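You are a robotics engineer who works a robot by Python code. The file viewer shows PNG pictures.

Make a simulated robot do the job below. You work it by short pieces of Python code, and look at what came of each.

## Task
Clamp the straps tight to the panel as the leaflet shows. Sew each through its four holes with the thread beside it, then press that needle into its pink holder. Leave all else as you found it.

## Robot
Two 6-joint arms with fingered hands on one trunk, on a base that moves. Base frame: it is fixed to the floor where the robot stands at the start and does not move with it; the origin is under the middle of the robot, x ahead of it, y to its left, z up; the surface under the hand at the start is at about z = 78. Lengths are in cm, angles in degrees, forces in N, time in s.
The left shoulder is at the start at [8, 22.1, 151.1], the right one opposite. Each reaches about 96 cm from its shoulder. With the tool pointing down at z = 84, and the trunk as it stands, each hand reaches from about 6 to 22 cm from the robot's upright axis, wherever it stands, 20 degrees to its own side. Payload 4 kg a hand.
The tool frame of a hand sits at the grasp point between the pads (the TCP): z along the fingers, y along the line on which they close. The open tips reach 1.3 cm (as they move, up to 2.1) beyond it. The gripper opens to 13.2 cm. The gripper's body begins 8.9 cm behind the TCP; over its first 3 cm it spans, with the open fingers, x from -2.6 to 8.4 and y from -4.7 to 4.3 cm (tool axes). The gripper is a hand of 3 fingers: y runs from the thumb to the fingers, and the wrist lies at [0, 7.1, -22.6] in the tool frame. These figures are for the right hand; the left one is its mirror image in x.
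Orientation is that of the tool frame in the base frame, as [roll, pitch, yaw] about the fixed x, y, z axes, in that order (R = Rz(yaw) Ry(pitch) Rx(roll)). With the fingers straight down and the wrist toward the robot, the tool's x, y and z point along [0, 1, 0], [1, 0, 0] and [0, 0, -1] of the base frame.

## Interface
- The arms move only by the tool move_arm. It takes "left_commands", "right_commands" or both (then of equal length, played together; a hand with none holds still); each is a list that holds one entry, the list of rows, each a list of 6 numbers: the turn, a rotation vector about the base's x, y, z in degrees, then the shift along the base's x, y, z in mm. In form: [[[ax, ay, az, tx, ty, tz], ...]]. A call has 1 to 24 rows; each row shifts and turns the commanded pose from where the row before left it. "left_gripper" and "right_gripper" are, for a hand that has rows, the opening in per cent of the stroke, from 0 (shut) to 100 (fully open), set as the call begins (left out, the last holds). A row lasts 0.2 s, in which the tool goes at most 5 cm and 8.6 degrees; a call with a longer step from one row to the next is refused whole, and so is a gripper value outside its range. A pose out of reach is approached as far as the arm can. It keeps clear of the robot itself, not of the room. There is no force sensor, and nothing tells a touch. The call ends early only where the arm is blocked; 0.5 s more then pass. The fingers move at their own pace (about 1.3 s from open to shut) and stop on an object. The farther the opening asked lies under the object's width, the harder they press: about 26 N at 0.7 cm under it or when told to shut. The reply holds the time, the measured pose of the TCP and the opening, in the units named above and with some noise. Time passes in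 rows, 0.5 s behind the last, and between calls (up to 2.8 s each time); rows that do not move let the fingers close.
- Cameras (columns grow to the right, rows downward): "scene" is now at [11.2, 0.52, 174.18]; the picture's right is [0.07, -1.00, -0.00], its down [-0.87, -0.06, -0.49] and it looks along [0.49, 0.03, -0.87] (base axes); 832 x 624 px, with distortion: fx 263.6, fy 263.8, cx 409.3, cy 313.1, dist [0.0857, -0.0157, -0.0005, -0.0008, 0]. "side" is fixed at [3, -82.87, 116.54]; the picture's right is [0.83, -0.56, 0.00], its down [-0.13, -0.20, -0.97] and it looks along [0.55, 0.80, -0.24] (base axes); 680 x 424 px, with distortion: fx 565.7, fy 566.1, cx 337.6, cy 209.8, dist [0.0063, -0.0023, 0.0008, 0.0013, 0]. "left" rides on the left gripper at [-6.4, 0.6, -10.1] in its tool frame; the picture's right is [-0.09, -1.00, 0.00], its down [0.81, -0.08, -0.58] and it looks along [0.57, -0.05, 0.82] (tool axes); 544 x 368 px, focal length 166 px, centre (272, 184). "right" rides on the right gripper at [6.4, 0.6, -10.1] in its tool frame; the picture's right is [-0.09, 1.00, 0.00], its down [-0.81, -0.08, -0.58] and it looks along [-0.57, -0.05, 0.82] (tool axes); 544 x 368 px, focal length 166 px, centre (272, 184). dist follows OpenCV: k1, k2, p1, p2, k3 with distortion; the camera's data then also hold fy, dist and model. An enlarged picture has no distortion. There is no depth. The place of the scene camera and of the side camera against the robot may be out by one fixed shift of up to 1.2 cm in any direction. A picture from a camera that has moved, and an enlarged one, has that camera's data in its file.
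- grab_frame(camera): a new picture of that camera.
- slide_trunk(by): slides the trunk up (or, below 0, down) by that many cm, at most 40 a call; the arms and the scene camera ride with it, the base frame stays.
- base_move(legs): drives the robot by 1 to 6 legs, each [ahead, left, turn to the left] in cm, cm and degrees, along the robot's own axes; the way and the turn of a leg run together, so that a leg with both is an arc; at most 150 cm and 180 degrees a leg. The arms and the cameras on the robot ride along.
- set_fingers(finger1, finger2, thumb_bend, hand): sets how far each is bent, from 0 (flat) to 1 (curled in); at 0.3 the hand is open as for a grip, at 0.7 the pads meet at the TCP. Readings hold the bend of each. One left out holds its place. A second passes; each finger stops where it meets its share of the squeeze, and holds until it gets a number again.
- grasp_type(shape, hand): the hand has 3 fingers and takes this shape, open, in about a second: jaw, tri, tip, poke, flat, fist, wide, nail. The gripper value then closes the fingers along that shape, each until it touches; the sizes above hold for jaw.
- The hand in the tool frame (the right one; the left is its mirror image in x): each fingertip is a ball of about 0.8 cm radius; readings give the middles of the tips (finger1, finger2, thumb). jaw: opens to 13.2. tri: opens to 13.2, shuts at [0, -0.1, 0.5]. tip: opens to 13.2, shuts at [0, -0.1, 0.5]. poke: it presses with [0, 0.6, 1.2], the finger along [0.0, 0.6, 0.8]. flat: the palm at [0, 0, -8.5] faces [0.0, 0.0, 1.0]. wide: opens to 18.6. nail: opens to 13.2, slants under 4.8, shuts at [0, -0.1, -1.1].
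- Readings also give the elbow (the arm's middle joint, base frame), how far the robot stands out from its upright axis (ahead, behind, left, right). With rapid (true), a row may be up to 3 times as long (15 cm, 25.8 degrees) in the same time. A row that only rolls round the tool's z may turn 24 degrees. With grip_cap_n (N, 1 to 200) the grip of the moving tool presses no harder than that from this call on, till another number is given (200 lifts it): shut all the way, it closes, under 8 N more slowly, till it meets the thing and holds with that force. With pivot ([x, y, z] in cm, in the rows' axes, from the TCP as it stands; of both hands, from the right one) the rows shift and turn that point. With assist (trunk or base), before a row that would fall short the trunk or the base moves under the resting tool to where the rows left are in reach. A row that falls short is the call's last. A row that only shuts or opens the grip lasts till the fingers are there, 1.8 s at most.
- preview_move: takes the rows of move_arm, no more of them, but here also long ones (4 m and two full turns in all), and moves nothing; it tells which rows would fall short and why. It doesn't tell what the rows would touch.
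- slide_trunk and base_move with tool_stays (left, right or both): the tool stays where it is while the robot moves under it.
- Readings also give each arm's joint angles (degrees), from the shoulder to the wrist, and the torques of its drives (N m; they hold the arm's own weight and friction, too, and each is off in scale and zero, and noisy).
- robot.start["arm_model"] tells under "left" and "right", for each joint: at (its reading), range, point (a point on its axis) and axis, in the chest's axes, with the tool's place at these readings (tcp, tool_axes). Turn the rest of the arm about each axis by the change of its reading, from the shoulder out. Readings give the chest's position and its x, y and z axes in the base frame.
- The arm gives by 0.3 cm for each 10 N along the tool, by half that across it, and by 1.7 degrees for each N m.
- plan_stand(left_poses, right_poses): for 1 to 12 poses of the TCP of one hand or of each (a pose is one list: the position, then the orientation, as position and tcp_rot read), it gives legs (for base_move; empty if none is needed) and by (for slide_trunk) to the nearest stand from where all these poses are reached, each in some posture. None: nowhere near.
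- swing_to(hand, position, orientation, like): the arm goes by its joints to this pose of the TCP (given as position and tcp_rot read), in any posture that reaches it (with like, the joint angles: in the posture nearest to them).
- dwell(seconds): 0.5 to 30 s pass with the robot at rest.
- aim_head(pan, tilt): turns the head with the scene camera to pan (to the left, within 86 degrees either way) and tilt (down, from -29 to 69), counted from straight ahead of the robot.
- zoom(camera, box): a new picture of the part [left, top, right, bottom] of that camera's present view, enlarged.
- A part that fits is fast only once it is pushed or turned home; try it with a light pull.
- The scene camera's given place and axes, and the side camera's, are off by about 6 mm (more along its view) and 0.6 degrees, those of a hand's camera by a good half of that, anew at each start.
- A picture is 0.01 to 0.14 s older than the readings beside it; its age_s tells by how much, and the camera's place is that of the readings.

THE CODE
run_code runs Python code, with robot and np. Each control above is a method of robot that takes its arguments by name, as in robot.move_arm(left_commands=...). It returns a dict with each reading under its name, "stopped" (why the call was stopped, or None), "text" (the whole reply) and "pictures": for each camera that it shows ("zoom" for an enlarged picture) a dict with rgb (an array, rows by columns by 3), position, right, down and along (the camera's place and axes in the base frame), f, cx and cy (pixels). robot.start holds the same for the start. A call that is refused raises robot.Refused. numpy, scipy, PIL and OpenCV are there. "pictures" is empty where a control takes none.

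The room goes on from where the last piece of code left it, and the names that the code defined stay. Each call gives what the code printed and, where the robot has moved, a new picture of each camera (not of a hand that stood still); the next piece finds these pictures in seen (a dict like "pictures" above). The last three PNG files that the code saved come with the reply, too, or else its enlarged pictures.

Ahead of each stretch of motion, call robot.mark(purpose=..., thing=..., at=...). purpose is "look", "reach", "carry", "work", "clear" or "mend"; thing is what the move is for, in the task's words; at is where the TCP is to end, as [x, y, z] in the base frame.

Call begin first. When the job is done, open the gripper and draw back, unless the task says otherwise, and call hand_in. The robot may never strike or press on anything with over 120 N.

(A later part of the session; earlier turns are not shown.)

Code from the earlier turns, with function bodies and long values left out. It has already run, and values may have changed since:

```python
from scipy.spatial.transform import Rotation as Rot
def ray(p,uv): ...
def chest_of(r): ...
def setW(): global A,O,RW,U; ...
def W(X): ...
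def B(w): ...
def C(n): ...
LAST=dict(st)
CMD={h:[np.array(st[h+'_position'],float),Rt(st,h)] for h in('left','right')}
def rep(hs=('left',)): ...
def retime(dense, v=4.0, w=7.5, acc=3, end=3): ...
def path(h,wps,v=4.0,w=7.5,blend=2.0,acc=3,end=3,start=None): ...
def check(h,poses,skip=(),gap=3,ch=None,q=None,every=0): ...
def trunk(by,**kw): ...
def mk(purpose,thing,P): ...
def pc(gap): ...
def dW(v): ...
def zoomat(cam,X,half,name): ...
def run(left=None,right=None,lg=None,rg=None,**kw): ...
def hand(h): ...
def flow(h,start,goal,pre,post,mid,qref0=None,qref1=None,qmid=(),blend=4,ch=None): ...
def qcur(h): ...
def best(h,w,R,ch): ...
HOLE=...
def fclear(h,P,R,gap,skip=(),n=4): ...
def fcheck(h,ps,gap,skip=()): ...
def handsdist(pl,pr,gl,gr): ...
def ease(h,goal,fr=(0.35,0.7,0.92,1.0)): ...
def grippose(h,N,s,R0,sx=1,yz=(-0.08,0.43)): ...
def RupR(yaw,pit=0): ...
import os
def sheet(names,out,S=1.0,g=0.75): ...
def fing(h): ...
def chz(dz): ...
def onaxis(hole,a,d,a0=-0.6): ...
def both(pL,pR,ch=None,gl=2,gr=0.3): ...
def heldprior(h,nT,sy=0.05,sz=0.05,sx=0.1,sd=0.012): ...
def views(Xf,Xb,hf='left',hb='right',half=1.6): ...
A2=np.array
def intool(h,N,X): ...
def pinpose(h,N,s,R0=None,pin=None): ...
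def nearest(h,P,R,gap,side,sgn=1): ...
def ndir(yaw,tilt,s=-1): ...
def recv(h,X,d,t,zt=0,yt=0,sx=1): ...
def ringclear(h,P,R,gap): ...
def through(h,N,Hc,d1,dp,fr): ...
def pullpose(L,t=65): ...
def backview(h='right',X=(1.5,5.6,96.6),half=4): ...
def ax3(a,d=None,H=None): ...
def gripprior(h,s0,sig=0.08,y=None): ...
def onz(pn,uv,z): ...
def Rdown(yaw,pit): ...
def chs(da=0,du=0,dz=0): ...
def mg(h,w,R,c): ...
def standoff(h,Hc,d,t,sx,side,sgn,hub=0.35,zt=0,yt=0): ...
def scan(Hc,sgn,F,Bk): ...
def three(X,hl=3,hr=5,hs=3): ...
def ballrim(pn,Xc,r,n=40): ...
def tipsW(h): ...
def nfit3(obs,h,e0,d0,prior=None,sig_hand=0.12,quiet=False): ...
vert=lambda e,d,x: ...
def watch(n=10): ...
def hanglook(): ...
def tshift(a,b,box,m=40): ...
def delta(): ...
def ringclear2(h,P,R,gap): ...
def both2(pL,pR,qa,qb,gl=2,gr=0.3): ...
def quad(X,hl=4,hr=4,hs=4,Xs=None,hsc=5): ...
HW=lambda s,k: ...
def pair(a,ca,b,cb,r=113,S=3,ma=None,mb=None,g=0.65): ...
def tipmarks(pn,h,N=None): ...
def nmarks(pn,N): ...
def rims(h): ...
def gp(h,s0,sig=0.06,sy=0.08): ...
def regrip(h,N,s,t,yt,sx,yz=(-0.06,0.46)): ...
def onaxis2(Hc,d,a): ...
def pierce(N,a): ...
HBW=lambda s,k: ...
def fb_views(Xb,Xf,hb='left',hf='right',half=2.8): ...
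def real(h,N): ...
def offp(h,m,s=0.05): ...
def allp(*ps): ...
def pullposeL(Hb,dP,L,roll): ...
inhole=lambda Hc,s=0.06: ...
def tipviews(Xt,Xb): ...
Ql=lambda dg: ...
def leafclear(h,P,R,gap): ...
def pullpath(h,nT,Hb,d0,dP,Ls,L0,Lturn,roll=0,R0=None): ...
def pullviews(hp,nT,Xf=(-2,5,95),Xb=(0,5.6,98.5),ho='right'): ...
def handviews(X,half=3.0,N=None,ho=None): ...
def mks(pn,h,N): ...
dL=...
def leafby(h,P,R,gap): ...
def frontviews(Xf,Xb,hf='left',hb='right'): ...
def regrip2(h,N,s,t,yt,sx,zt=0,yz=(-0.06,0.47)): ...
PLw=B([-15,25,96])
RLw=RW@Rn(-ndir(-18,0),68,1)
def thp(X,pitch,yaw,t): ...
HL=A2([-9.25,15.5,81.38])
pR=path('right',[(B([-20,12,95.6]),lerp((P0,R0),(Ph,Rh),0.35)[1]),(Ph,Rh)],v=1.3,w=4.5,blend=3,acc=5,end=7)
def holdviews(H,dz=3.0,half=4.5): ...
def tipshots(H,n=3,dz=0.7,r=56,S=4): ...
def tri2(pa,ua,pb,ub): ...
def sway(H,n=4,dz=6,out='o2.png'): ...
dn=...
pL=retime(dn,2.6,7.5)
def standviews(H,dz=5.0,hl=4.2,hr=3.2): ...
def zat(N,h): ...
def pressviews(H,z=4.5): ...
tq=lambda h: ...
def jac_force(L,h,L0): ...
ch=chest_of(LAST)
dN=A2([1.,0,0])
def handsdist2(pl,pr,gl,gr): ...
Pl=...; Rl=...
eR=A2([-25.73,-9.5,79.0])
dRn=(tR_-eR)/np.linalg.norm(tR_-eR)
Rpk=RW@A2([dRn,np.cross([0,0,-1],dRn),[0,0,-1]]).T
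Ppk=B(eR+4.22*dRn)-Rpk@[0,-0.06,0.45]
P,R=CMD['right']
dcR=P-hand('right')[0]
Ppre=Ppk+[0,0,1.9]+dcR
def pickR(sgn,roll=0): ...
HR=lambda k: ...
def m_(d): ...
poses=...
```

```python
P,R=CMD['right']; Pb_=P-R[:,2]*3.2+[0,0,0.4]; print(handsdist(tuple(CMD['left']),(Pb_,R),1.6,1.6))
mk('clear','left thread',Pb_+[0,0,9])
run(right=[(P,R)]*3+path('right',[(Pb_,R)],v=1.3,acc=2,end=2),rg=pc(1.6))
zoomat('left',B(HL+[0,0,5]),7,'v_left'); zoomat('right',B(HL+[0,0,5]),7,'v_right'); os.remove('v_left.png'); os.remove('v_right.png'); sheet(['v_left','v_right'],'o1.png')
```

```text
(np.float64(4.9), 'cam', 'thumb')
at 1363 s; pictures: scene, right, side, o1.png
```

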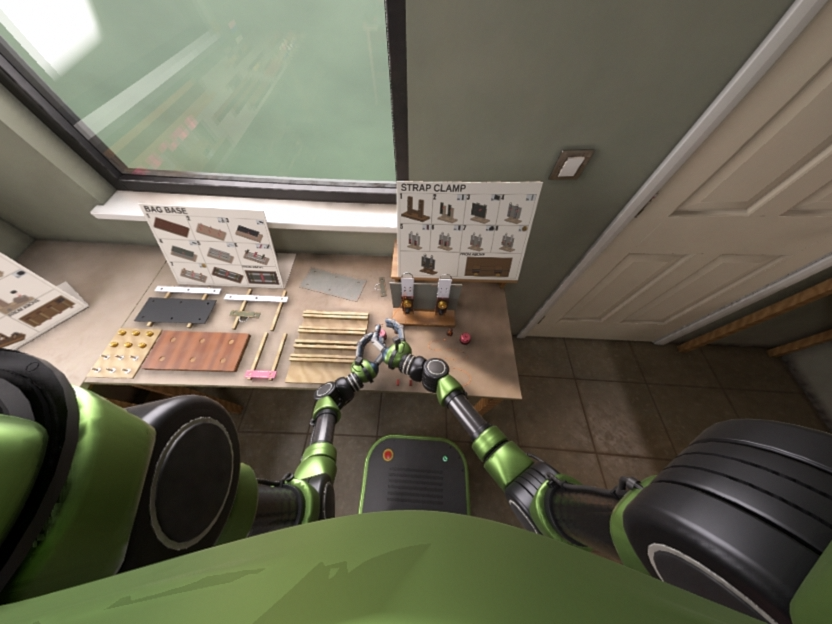

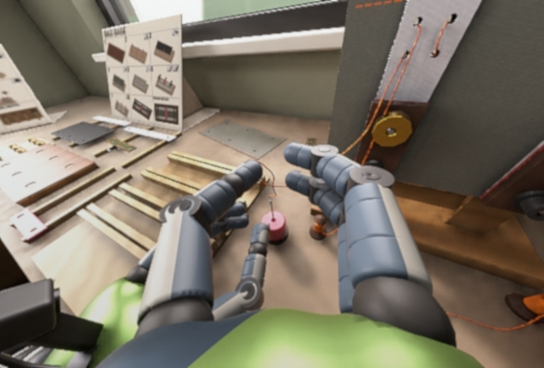

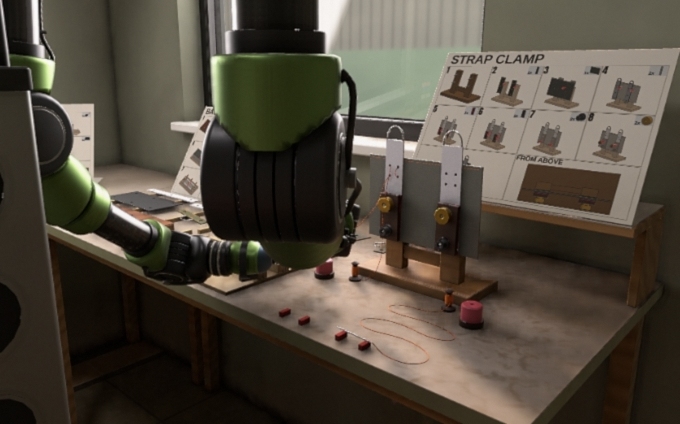

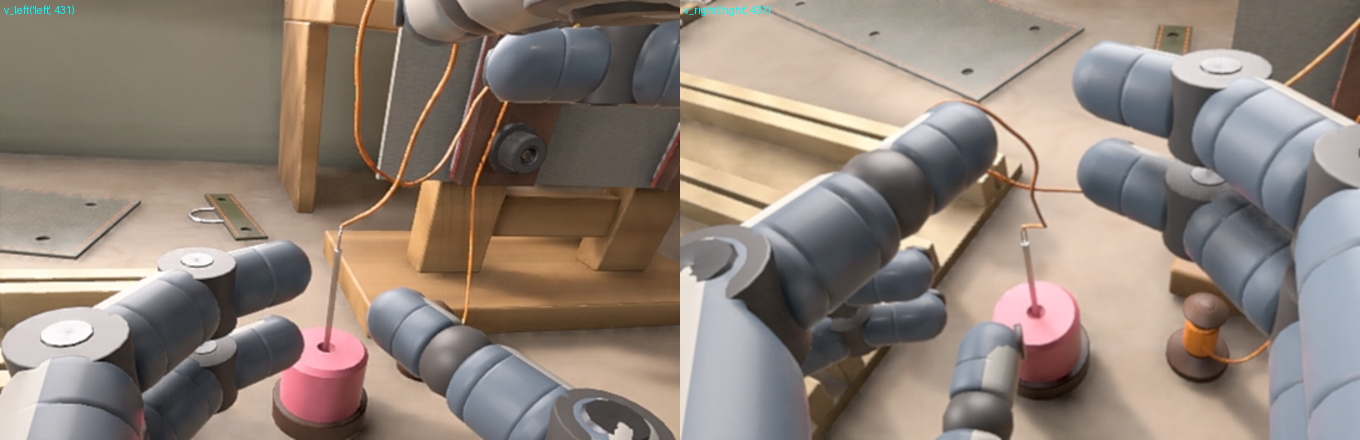

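```python
zoomat('left',B(HL+[0,0,8]),7,'v_left'); zoomat('right',B(HL+[0,0,7]),6,'v_right'); zoomat('scene',B(HL+[0,0,8]),5,'v_scene'); [os.remove(n+'.png') for n in('v_left','v_right','v_scene')]; sheet(['v_left','v_right','v_scene'],'o1.png')
```

```text
at 1367 s; pictures: o1.png
```

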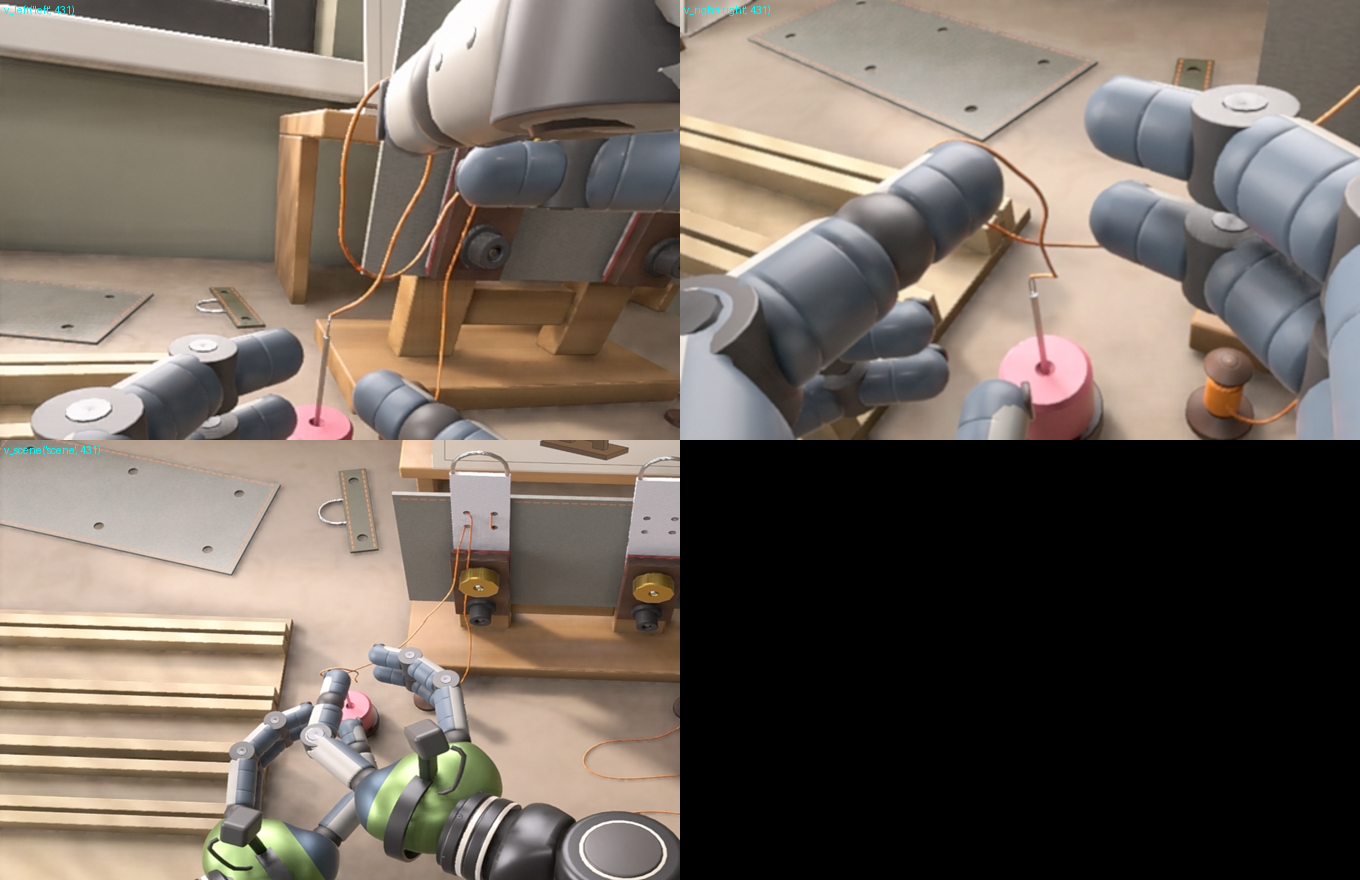

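```python
P,R=CMD['right']; R2=RupR(22,50); P2=P+dW([-2.0,-2.2,-0.6])
pR=path('right',[(P2,R2)],v=1.5,w=7,acc=2,end=2); check('right',pR,gap=1.6); both2([tuple(CMD['left'])],pR,qcur('left'),qcur('right'),1.6,1.6)
run(right=pR)
zoomat('left',B(HL+[0,0,6]),7,'v_left'); zoomat('right',B(HL+[0,0,5]),6,'v_right'); zoomat('scene',B(HL+[0,0,6]),5,'v_scene'); [os.remove(n+'.png') for n in('v_left','v_right','v_scene')]; sheet(['v_left','v_right','v_scene'],'o1.png')
```

```text
right 8 rows; ikerr 0.0 joint margin (np.float64(45.6), 7, array([-35.,  -4., 101.,  38., -57.,  79.])) max step 18 end q [-35.  -4. 101.  38. -57.  79.] 
   clear [(7.3, 'nutL', 'tip', 0), (8.2, 'capL', 'tip', 0), (8.5, 'redL', 'tip', 0)]
arms (np.float64(3.6), 'cam', 'finger') [3.6, 3.7, 3.8, 3.9, 4.1, 4.3, 4.5, 4.6] 
 hands [4.9, 5.0, 5.0, 5.0, 4.9, 4.8, 4.7, 4.7]
at 1373 s; pictures: scene, right, side, o1.png
```

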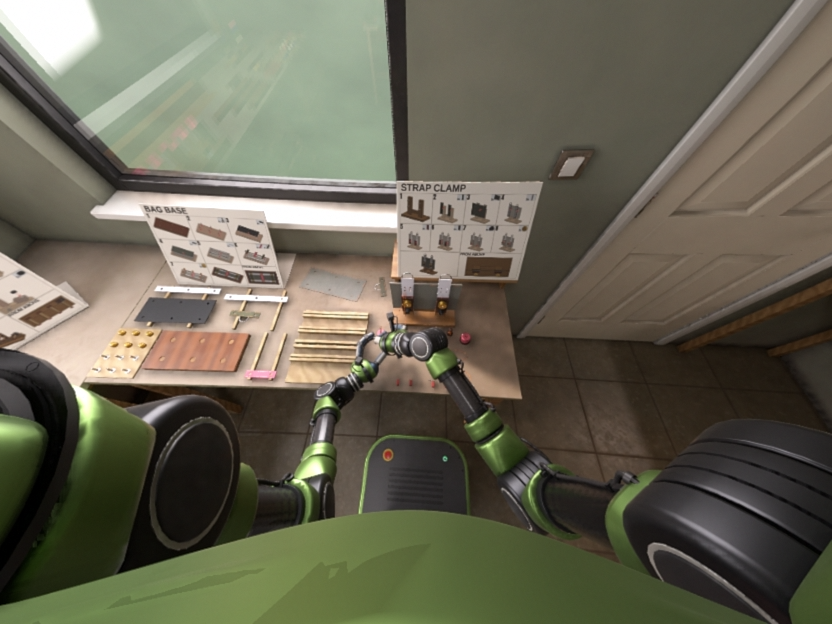

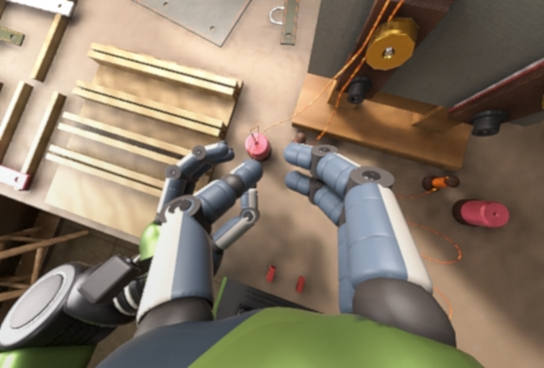

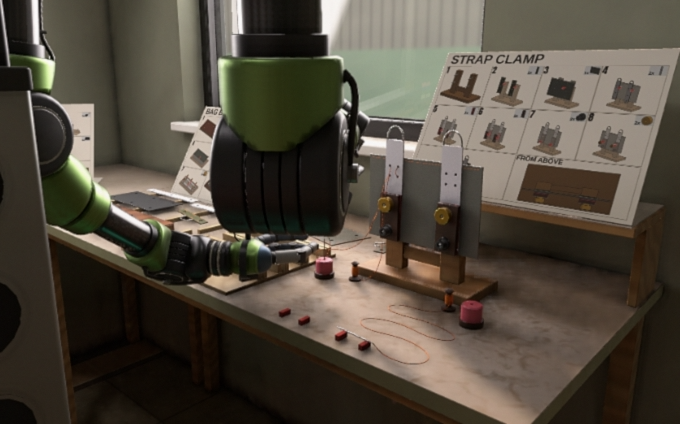

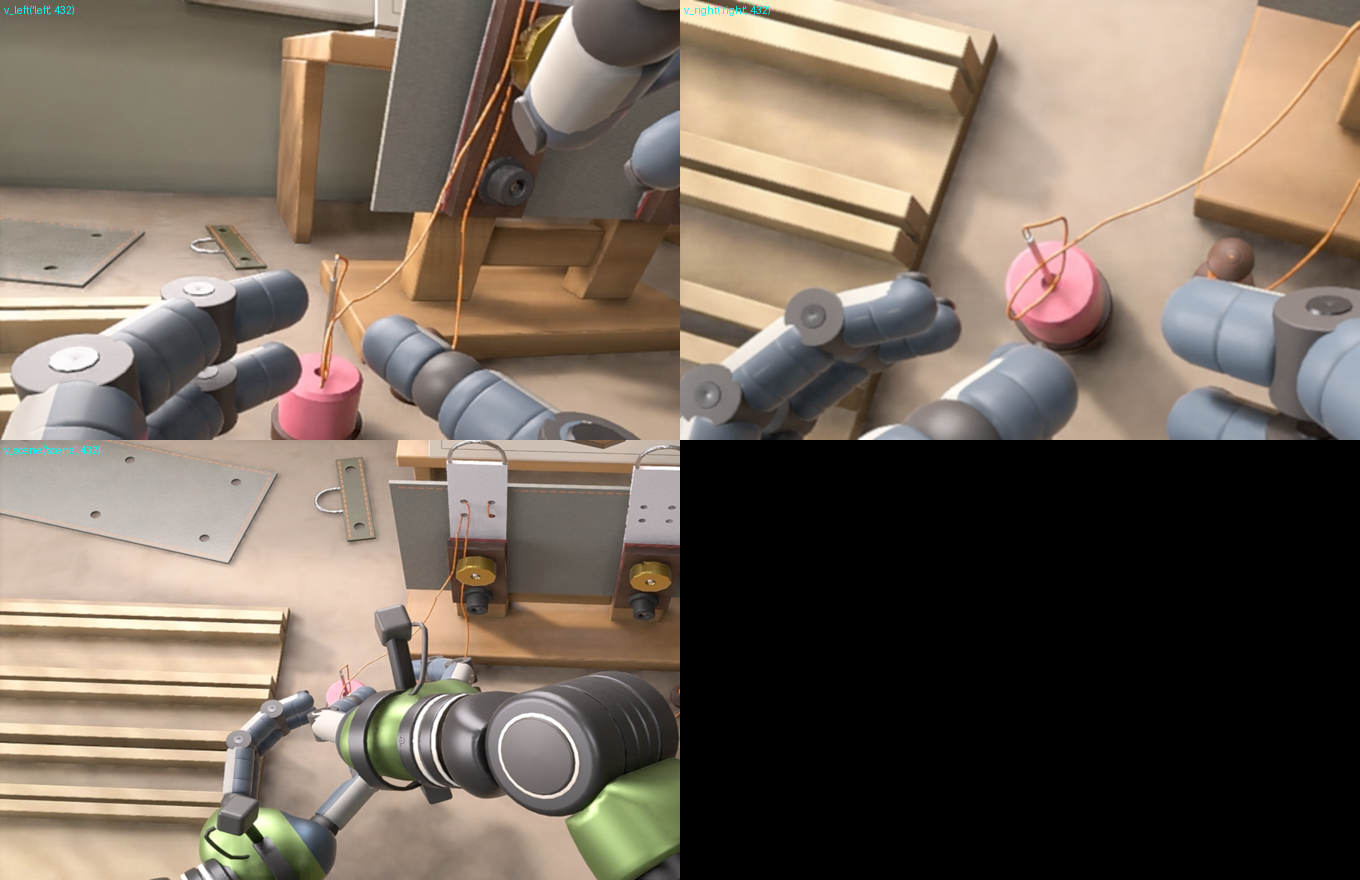

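```python
mk('reach','right needle',Ppk); trunk(9.0); ch=chest_of(LAST); rep(('left','right')); print(ch[0])
P,R=CMD['right']; dcR=P-hand('right')[0]; Ppre=Ppk+[0,0,1.9]+dcR
dn=flow('right',(P,R),(Ppre,Rpk),dW([-0.8,-0.8,-0.2]),A2([0,0,2.5]),[B([-22,1,92])],qref1=[-24,6,64,19,-106,28],blend=5)
pR=retime(dn,3.2,7.5); check('right',pR,gap=1.6,every=3)
PLw,RLw=recv('left',[-14.8,4.0,104.5],dN,62,0,4,1)
Pl,Rl=CMD['left']; dL=flow('left',(Pl,Rl),(PLw,RLw),dW([-0.8,0.8,0.8]),dW([0,2.5,0.5]),[B([-15.5,15,101])],qref1=[-10,2,102,22,-98,-72],blend=5)
pL=[(Pl,Rl)]*4+retime(dL,3.0,7.5); check('left',pL,gap=1.6,every=4); fcheck('left',pL,1.6); both2(pL,pR,qcur('left'),qcur('right'),1.6,1.6)
```

```text
left t 1374.6 W [-12.95  16.29  93.94] meas-cmd [ 0.18 -0.23 -0.08] [-0.  -0.  -0.1] gap 1.6 q [ 16. -14.  67. 104. -72. -38.]
right t 1374.6 W [-13.63  10.96 100.55] meas-cmd [ 0.19  0.01 -0.07] [ 0.3  0.  -0.1] gap 1.65 q [-36.  -4. 102.  38. -56.  80.]
[ 11.26 -23.85 154.74]
   0 [-14.5  10.2 100.4] [-35.  -6. 103.  38. -57.  79.] [(10.9, 'sL', 'tip'), (11.1, 'nutL', 'tip')]
   3 [-17.7   6.3  97.1] [-34.  -7. 104.  32. -73.  71.] [(12.0, 'nutL', 'tip'), (13.3, 'redL', 'tip')]
   6 [-21.1   2.   92.9] [-31.  -7. 100.  28. -90.  58.] [(13.1, 'table', 'tip'), (14.6, 'nutL', 'tip')]
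   9 [-24.   -2.5  88.2] [ -27.   -3.   90.   24. -106.   43.] [(8.6, 'table', 'tip'), (15.0, 'sR', 'wrist')]
   12 [-25.5  -5.3  82.5] [ -24.    4.   70.   19. -110.   29.] [(3.2, 'table', 'tip'), (11.3, 'sR', 'wrist')]
right 14 rows; ikerr 0.0 joint margin (np.float64(2.5), 11, array([ -25.,    3.,   76.,   20., -112.,   32.])) max step 8 end q [ -24.    5.   68.   19. -108.   29.] 
   clear [(2.2, 'table', 'tip', 13), (10.9, 'sL', 'tip', 0), (11.1, 'nutL', 'tip', 0), (11.1, 'pan', 'tip', 0)]
   0 [-13.1  16.5  94. ] [ 16. -13.  67. 103. -72. -38.] [(9.5, 'rack', 'box'), (10.5, 'table', 'box')]
   4 [-13.7  17.1  94.6] [ 18. -14.  69. 102. -74. -37.] [(10.3, 'rack', 'box'), (11.1, 'table', 'box')]
   8 [-14.8  16.6  97.5] [ 26. -11.  72.  82. -88. -50.] [(10.8, 'rack', 'box'), (12.4, 'table', 'box')]
   12 [-15.2  14.9 100.3] [ 26.  -7.  78.  66. -96. -65.] [(13.1, 'pan', 'tip'), (13.2, 'rack', 'box')]
   16 [-15.2  12.3 102.7] [ 20.  -4.  87.  51. -99. -77.] [(12.3, 'pan', 'tip'), (12.3, 'sL', 'tip')]
   20 [-14.9   9.  104.7] [   9.   -1.   98.   34. -101.  -86.] [(11.6, 'sL', 'tip'), (12.9, 'pan', 'tip')]
   24 [-14.8   4.3 104.8] [ -2.   0. 103.  22. -99. -86.] [(11.8, 'sL', 'tip'), (12.6, 'pan', 'finger')]
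left 25 rows; ikerr 0.0 joint margin (np.float64(13.8), 22, array([   2.,    0.,  103.,   23., -101.,  -89.])) max step 6 end q [ -2.   0. 103.  22. -99. -86.] 
   clear [(9.5, 'rack', 'box', 0), (10.5, 'table', 'box', 0), (10.7, 'holdL', 'tip', 0), (11.6, 'sL', 'tip', 19)]
  fine left [(8.3, 'rack', 'box', 0), (10.3, 'sL', 'box', 24), (10.3, 'table', 'box', 0), (10.7, 'holdL', 'fing', 0), (11.2, 'nutL', 'thumb', 0)]
arms (np.float64(2.6), 'tip', 'wrist') [4.5, 3.9, 3.3, 3.3, 4.7, 6.8, 9.1, 8.9, 8.8, 9.2, 9.9, 10.8, 11.5, 12.0, 12.2, 11.7, 10.9, 10.0, 9.1, 8.2, 7.3, 6.3, 5.3, 3.6, 2.6] 
 hands [4.6, 3.9, 3.1, 3.4, 5.0, 7.1, 9.4, 10.1, 10.1, 10.3, 10.7, 11.3, 11.7, 12.2, 12.3, 11.6, 10.7, 9.8, 8.9, 8.0, 7.1, 6.1, 5.1, 3.4, 2.4]
at 1375 s; pictures: scene, right, left, side
```

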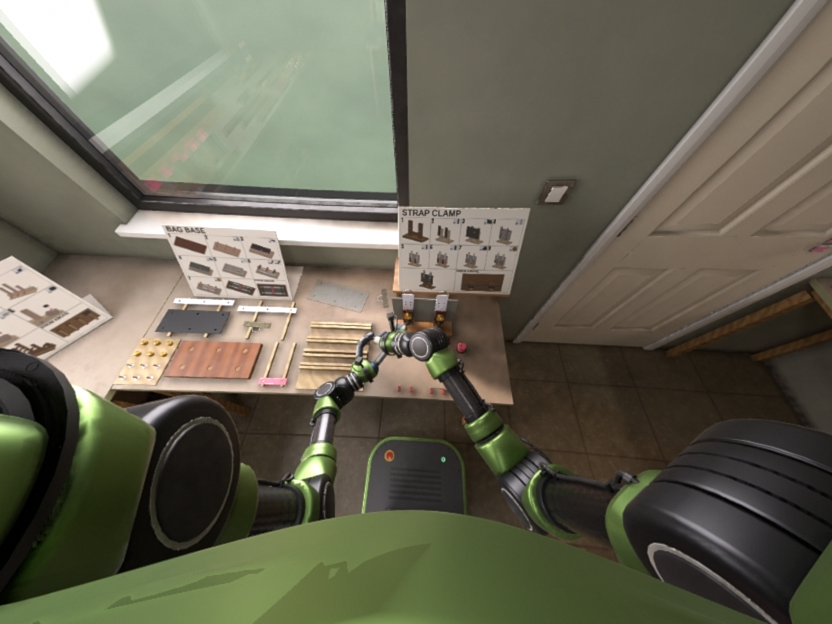

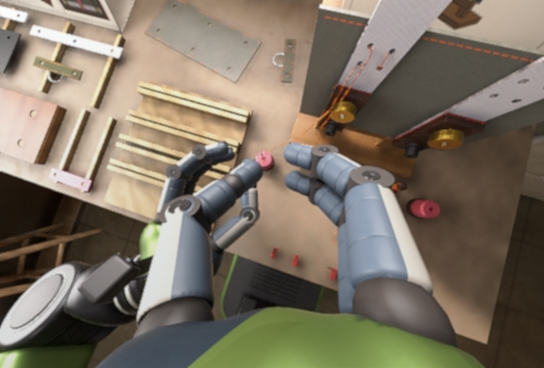

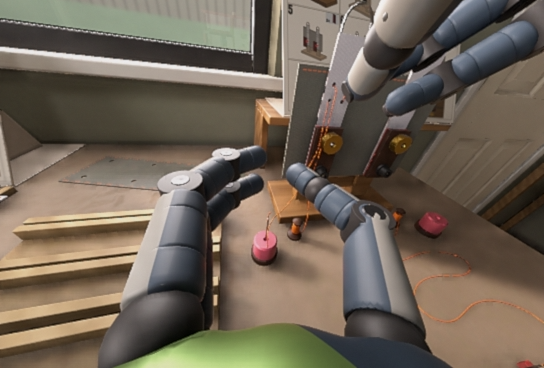

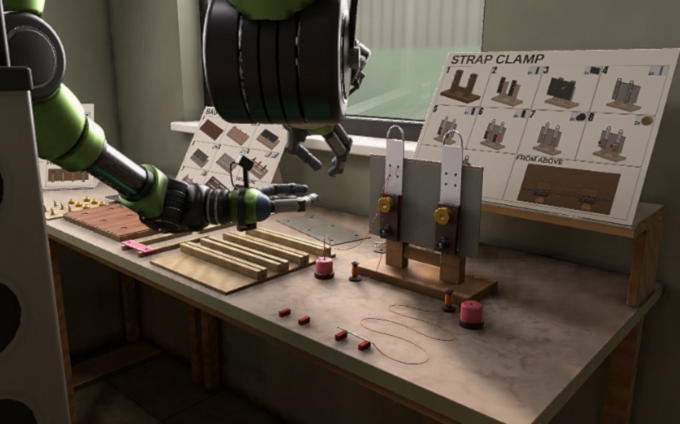

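```python
PLw,RLw=recv('left',[-14.8,9.0,104.0],dN,62,0,4,1)
dL=flow('left',(Pl,Rl),(PLw,RLw),dW([-0.8,0.8,0.8]),dW([0,2.0,0.0]),[B([-15.5,15.5,100])],qref1=[0,2,102,22,-98,-80],blend=5)
pL=[(Pl,Rl)]*2+retime(dL,3.0,8.2); check('left',pL,gap=1.6); both2(pL,pR,qcur('left'),qcur('right'),1.6,1.6)
run(left=pL,right=pR); rep(('left','right'))
def pickviews(Xn):
    zoomat('right',Xn,4.2,'v_right'); zoomat('side',Xn,2.6,'v_side'); zoomat('left',Xn,3,'v_left'); zoomat('scene',Xn,4,'v_scene'); [os.remove(n+'.png') for n in('v_left','v_right','v_side','v_scene')]
    pair('v_side',(340,212),'v_right',(272,184),r=170,S=2); sheet(['v_left','v_scene'],'o1.png')
pickviews(B([-25.45,-5.8,79.3]))
```

```text
left 22 rows; ikerr 0.0 joint margin (np.float64(13.1), 19, array([   9.,    1.,  101.,   25., -102.,  -95.])) max step 6 end q [   5.    1.  102.   23. -101.  -93.] 
   clear [(9.5, 'rack', 'box', 0), (10.5, 'table', 'box', 0), (10.7, 'holdL', 'tip', 0), (11.8, 'sL', 'tip', 20)]
arms (np.float64(3.2), 'finger', 'tip') [4.5, 3.9, 3.2, 3.6, 5.3, 7.4, 9.8, 10.0, 10.0, 10.4, 11.2, 12.1, 12.8, 13.3, 12.8, 12.2, 11.6, 11.0, 10.4, 9.6, 8.3, 7.4] 
 hands [4.6, 3.9, 3.3, 4.0, 5.6, 7.7, 10.0, 11.2, 11.4, 11.7, 12.2, 12.8, 13.3, 13.2, 12.6, 12.0, 11.4, 10.8, 10.2, 9.5, 8.2, 7.2]
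left t 1382.6 W [-14.73   9.12 104.34] meas-cmd [ 0.08 -0.21  0.03] [0.  0.2 0.3] gap 1.61 q [   5.   -0.  103.   23. -101.  -92.]
right t 1382.6 W [-25.39  -5.2   81.49] meas-cmd [0.06 0.06 0.02] [0.1 0.1 0.2] gap 1.65 q [ -25.    4.   69.   19. -109.   29.]
at 1383 s; pictures: scene, right, left, side, o2.png, o1.png
```

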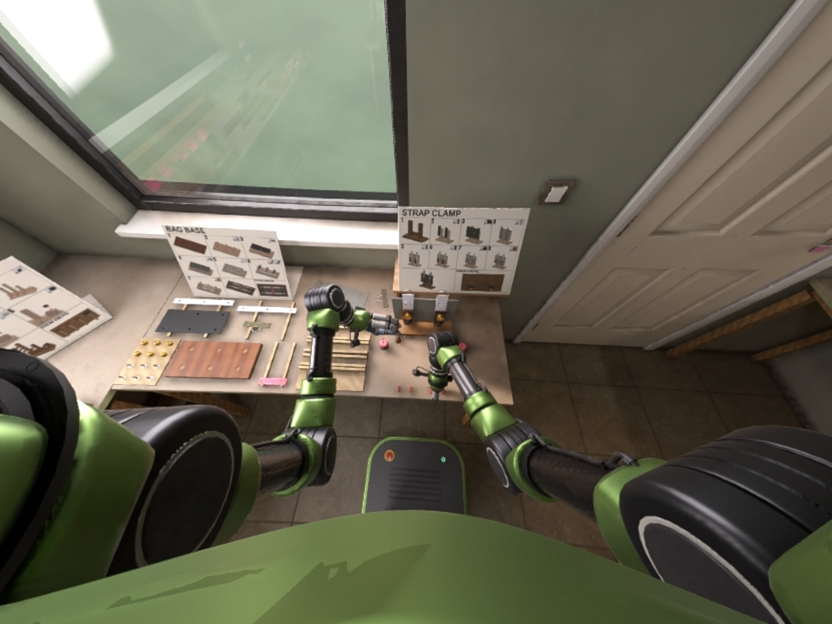

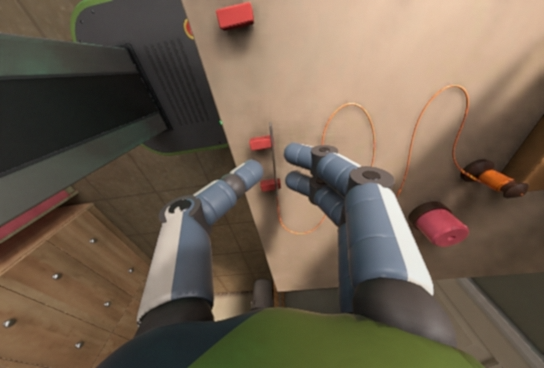

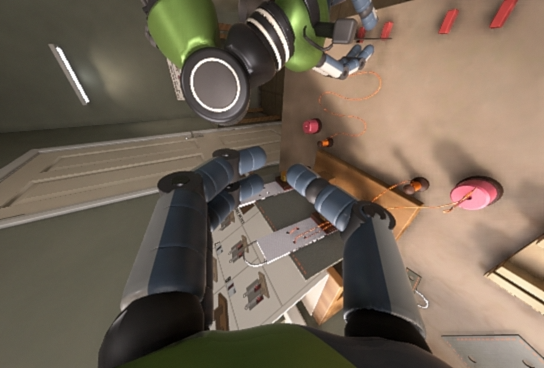

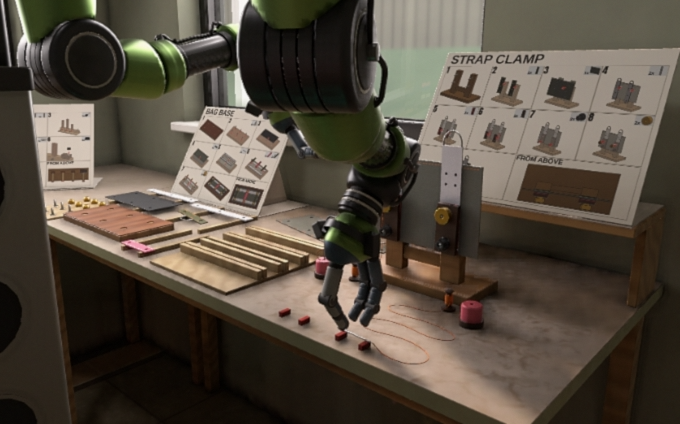

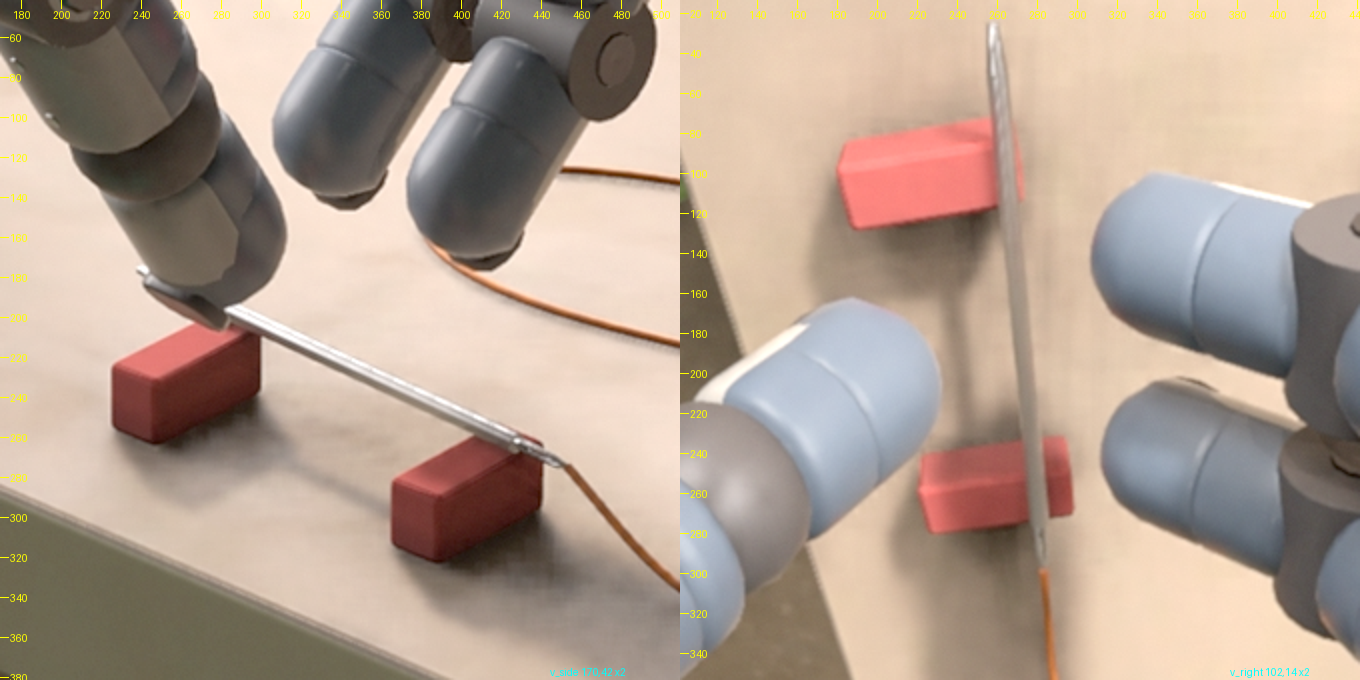

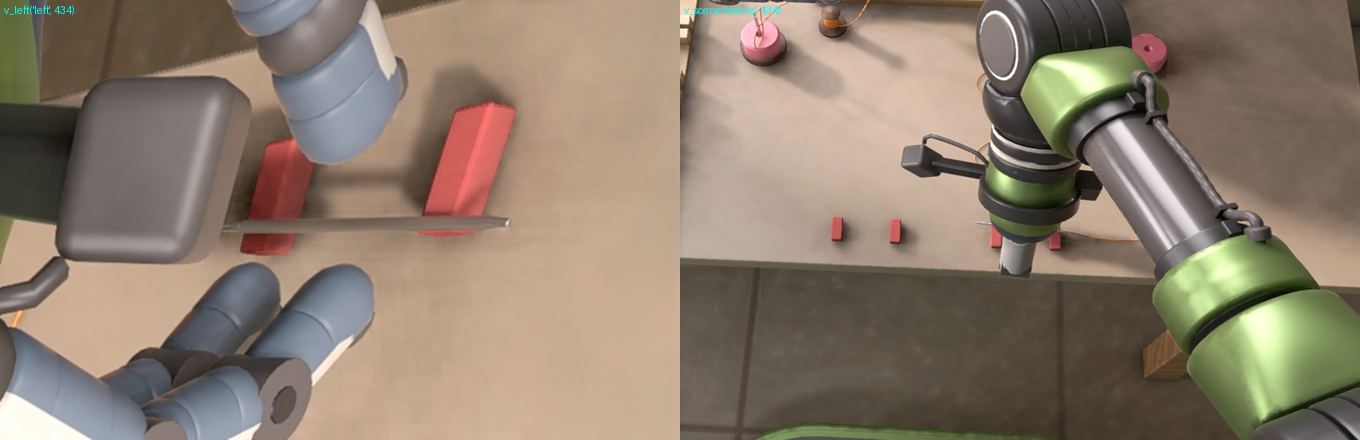

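```python
fc,fb,th=rims('right')
obs=[('v_side','tip',(237,175.5),1),('v_side','eye',(452,273.5),1),('v_side','on',(330,217),0.7),('v_right','tip',(257.5,24),1.5),('v_right','eye',(283,297),1.5),('v_right','on',(270,170),1)]
obs+=[('v_side',fc,p,1) for p in((305.5,108),(312,128),(330,138.5))]+[('v_side',fb,p,1) for p in((372.5,138),(380,159),(400,169.5))]+[('v_side',th,p,1.2) for p in((312.5,160),(303,183),(286,192.5))]
N=nfit3(obs,['right'],B(eR),dW(dRn),lambda e,d,x:[(e[2]-79.0)/0.05,d[2]/0.005])
c=dict(C('v_right')); c['position']=c['position']+N['off']['right']
def cs(uv,z):
    o,v=ray(c,uv); X=o+v*(z-o[2])/v[2]; w=X-N['e']; return round(float(w@N['d']),2),round(float(w@np.cross([0,0,-1],N['d'])),2)
zb=N['e'][2]-0.13; print('inner block',[cs(p,zb) for p in((190,127.5),(272.5,113),(183,96),(270,84))],'outer',[cs(p,zb) for p in((226,279),(297.5,270),(221,256),(296,249))])
```

```text
eye [-25.67  -9.42  79.01] tip [-25.2   -2.23  79.01] dir [0.064, 0.998, 0.001] 
  offs L [-0.  0.  0.] R [ 0.02  0.04 -0.02] side [-0.   -0.01 -0.  ] scene [0. 0. 0.] 
  res [ 0.2 -0.5 -0.6 -0.1  0.8 -0.6  0.   0.5  1.1 -1.  -1.3  0.2  0.   1.6  1.9 -0.1  1.2  0.5 -1.4  0.1  0.2]
   right tool: s at thumb 4.22 (from tip 2.98) y,z there [-0.04  2.43] dir [1.0, -0.004, 0.002] sd [0.02 0.01 0.02]
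inner block [(5.06, -1.73), (5.23, 0.15), (5.8, -1.76), (5.89, 0.16)] outer [(0.7, -1.48), (0.83, 0.43), (1.46, -1.51), (1.51, 0.43)]
at 1383 s; pictures: none, as the robot has not moved
```

```python
Pg,Rg=grippose('right',N,4.15,CMD['right'][1],sx=1,yz=(-0.06,0.45)); print(W(Pg))
run(right=ease('right',(Pg,Rg),(0.3,0.6,0.85,0.96,1.0)),rg=pc(1.2)); rep(('right',)); fing('right')
zoomat('right',B([-25.45,-5.8,79.1]),4.2,'v_right'); zoomat('side',B([-25.45,-5.8,79.3]),2.6,'v_side'); [os.remove(n+'.png') for n in('v_right','v_side')]; pair('v_side',(340,212),'v_right',(272,184),r=170,S=2)
```

```text
[-25.44  -5.33  79.5 ]
right t 1384.4 W [-25.26  -5.29  79.45] meas-cmd [ 0.18  0.04 -0.05] [0.  0.1 0.3] gap 1.11 q [ -25.    6.   63.   18. -105.   27.]
right t 1384.4 [[1.17, 1.51, 0.56], [-1.23, 1.38, 0.57], [0.0, -1.52, 0.39]] D 2.96
at 1384 s; pictures: scene, right, side, o2.png
```

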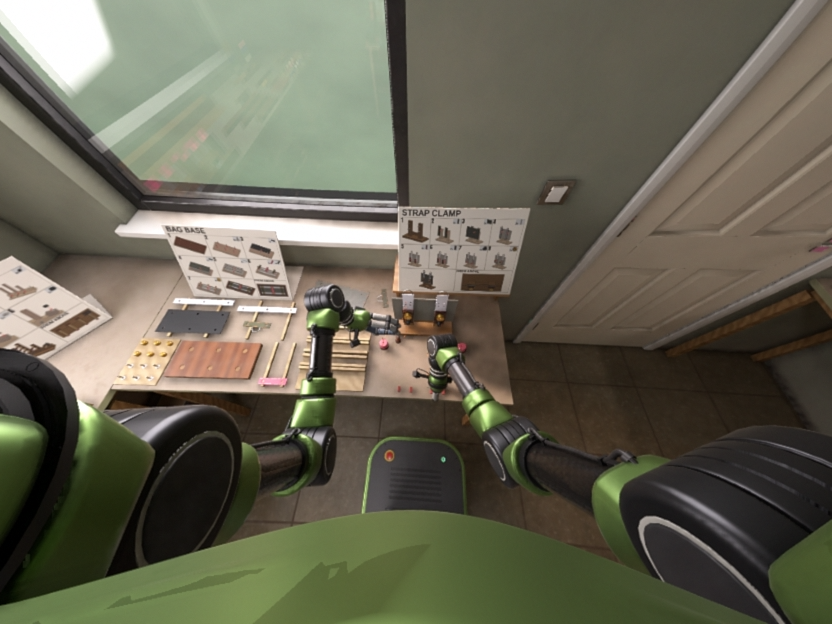

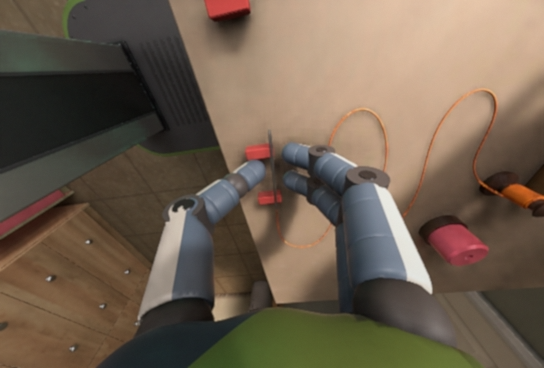

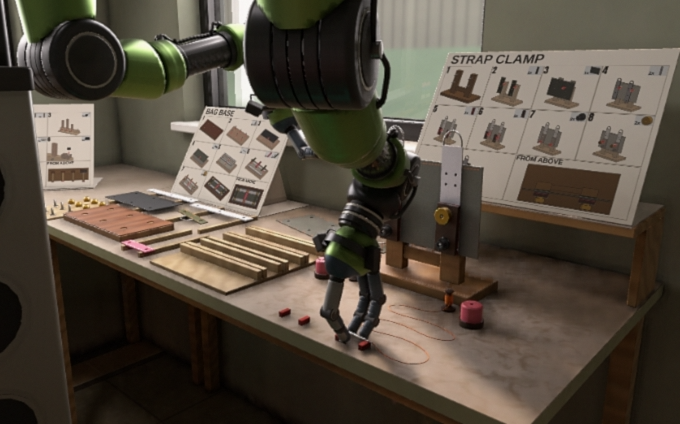

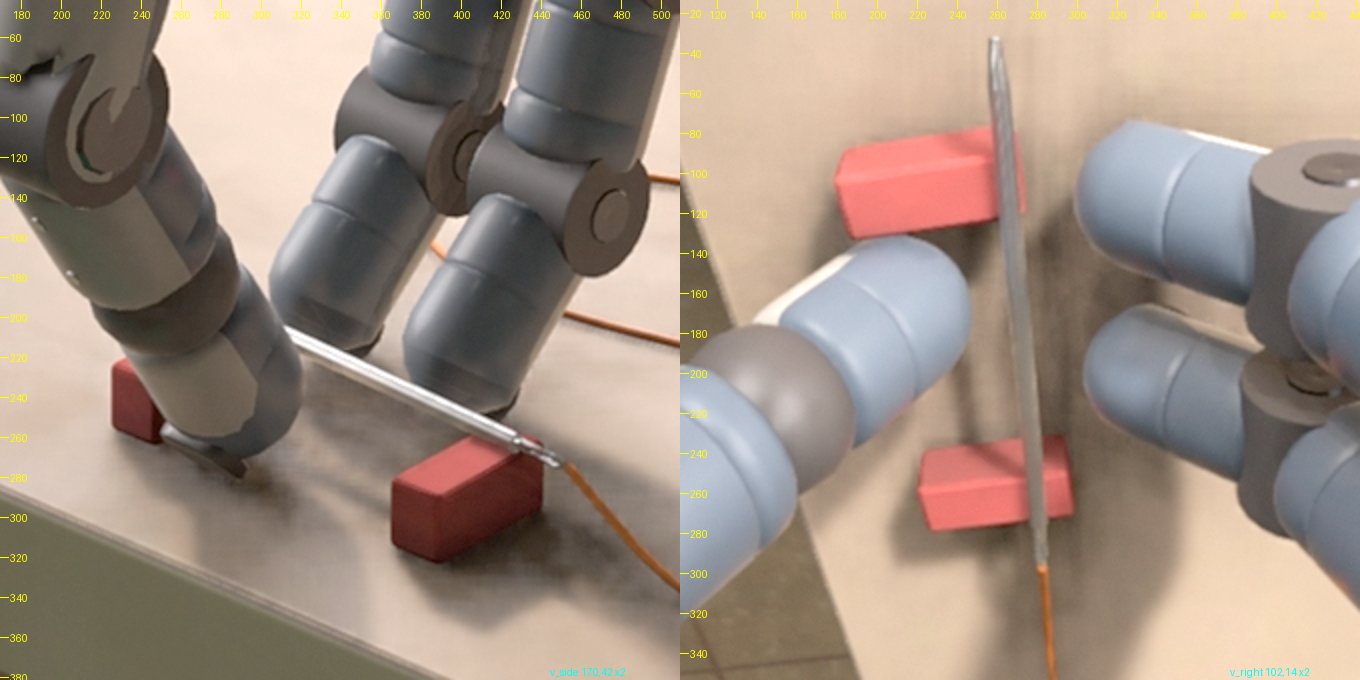

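```python
fc,fb,th=rims('right'); g=1.2; fc,fb,th=('rim','right',(1.2,1.44,0.53),0.8),('rim','right',(-1.2,1.44,0.53),0.8),('rim','right',(0,-1.52,0.40),0.89)
obs=[('v_side','eye',(452,273.5),1),('v_side','on',(330,217),0.7),('v_right','tip',(258.5,32),1.5),('v_right','eye',(282,295),1.5),('v_right','on',(270,170),1)]
obs+=[('v_side',fc,p,1) for p in((303.5,180),(308,196))]+[('v_side',fb,p,1) for p in((370.5,212),(376,231))]+[('v_side',th,p,1.2) for p in((320.5,232),(315,252),(300,267))]
e0_,d0_=N['e'].copy(),N['d'].copy()
N=nfit3(obs,['right'],e0_,d0_,lambda e,d,x:list((e-e0_)/0.02)+list((d-d0_)/0.004)); yz=zat(N,'right'); print(yz)
```

```text
eye [-25.67  -9.42  79.01] tip [-25.19  -2.24  79.02] dir [0.066, 0.998, 0.002] 
  offs L [0. 0. 0.] R [ 0.04  0.05 -0.01] side [-0.01  0.    0.  ] scene [0. 0. 0.] 
  res [-0.   0.   0.2 -0.7 -0.6  0.3  0.9 -0.5 -1.3 -2.4  1.8  1.2 -0.9 -0.2  1.1  0.1 -0.1  0.   0.4  0.1  0.3]
   right tool: s at thumb 4.15 (from tip 3.05) y,z there [-0.11  0.47] dir [1.0, 0.006, -0.001] sd [0.02 0.01 0.03]
[-0.11  0.47]
at 1384 s; pictures: none, as the robot has not moved
```

```python
run(right=[tuple(CMD['right'])]*2,rg=0,grip_cap_n=5); D=fing('right'); nR=dict(N['T']['right'])
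zoomat('right',B([-25.45,-5.8,79.1]),4.2,'v_right'); zoomat('side',B([-25.45,-5.8,79.3]),2.6,'v_side'); [os.remove(n+'.png') for n in('v_right','v_side')]; pair('v_side',(340,212),'v_right',(272,184),r=170,S=2)
```

```text
right t 1385.4 [[1.22, 0.63, 0.47], [-1.21, 0.5, 0.4], [-0.03, -0.62, 0.28]] D 1.19
at 1386 s; pictures: scene, right, side, o2.png
```

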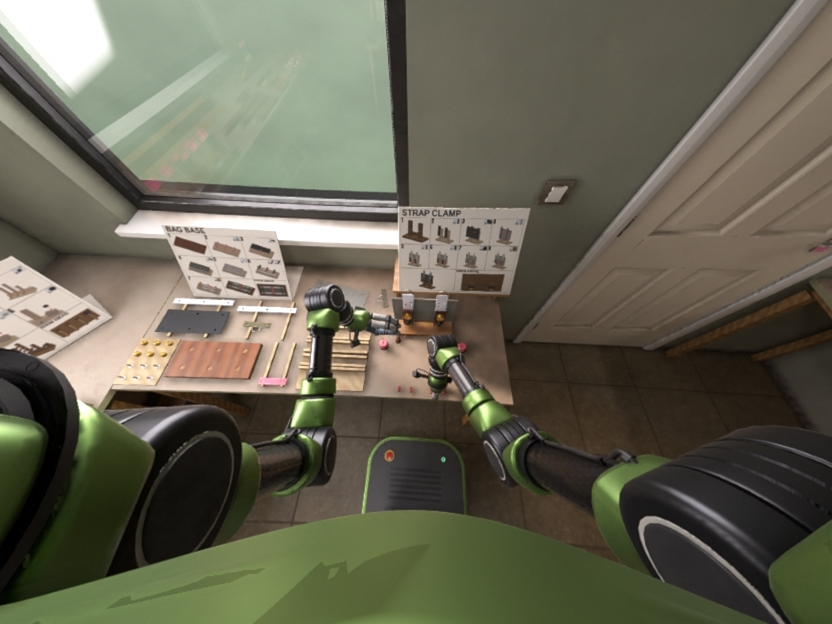

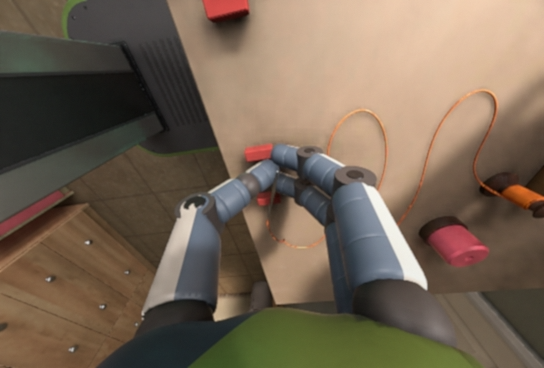

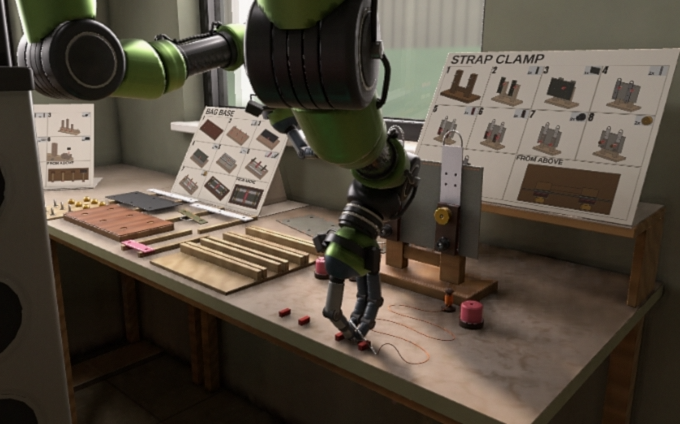

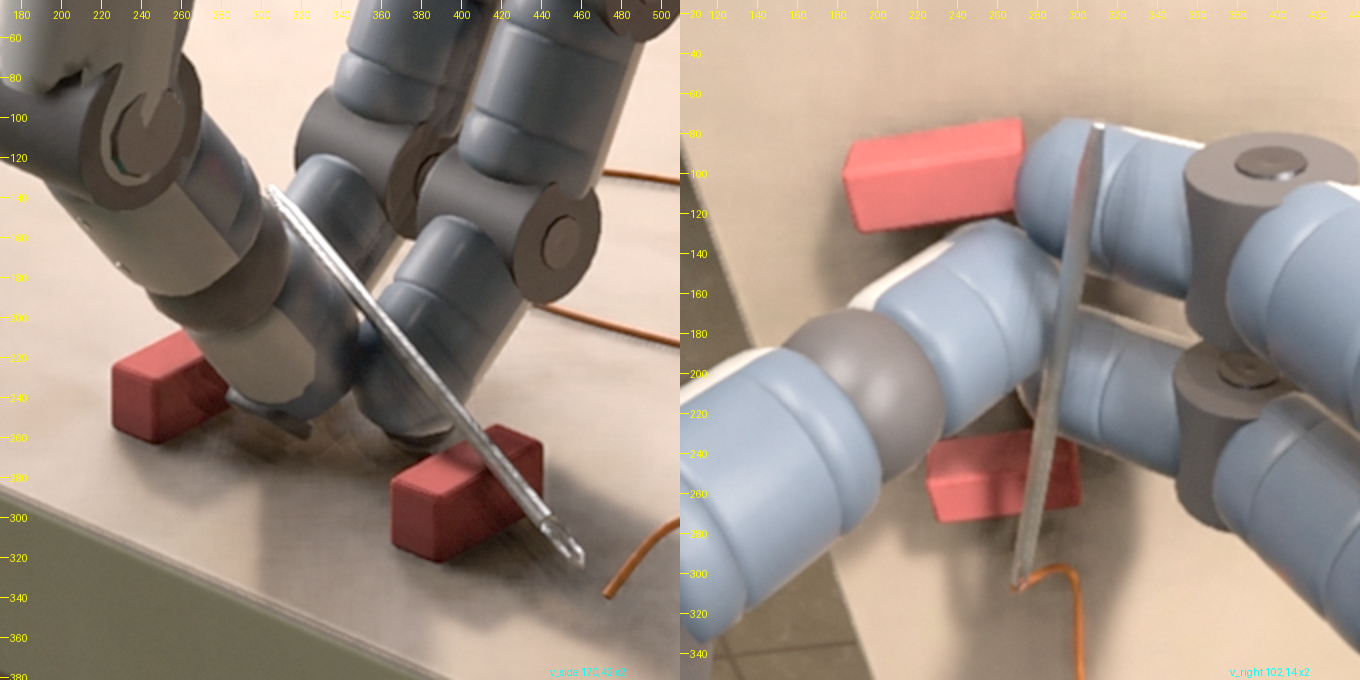

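```python
import inspect
rep(('left','right')); fing('right')
Xn=B([-25.5,-6.5,79.2])
print(W(Xn))
```

```text
left t 1385.4 W [-14.67   9.15 104.35] meas-cmd [ 0.14 -0.17  0.04] [-0.1  0.2  0.3] gap 1.61 q [   5.   -0.  103.   23. -101.  -92.]
right t 1385.4 W [-25.18  -5.22  79.38] meas-cmd [ 0.26  0.11 -0.12] [0.  0.1 0.3] gap 0.0 q [ -25.    6.   63.   18. -105.   27.]
right t 1385.4 [[1.22, 0.63, 0.47], [-1.21, 0.5, 0.4], [-0.03, -0.62, 0.28]] D 1.19
[-25.5  -6.5  79.2]
at 1386 s; pictures: none, as the robot has not moved
```

```python
pickviews(Xn)
zoomat('side',B([-25.5,-7,79.0]),5,'v_s2'); zoomat('right',B([-25.5,-7,79.0]),8,'v_r2'); os.remove('v_s2.png'); os.remove('v_r2.png'); sheet(['v_s2','v_r2'],'o3.png')
```

```text
at 1393 s; pictures: o2.png, o1.png, o3.png
```

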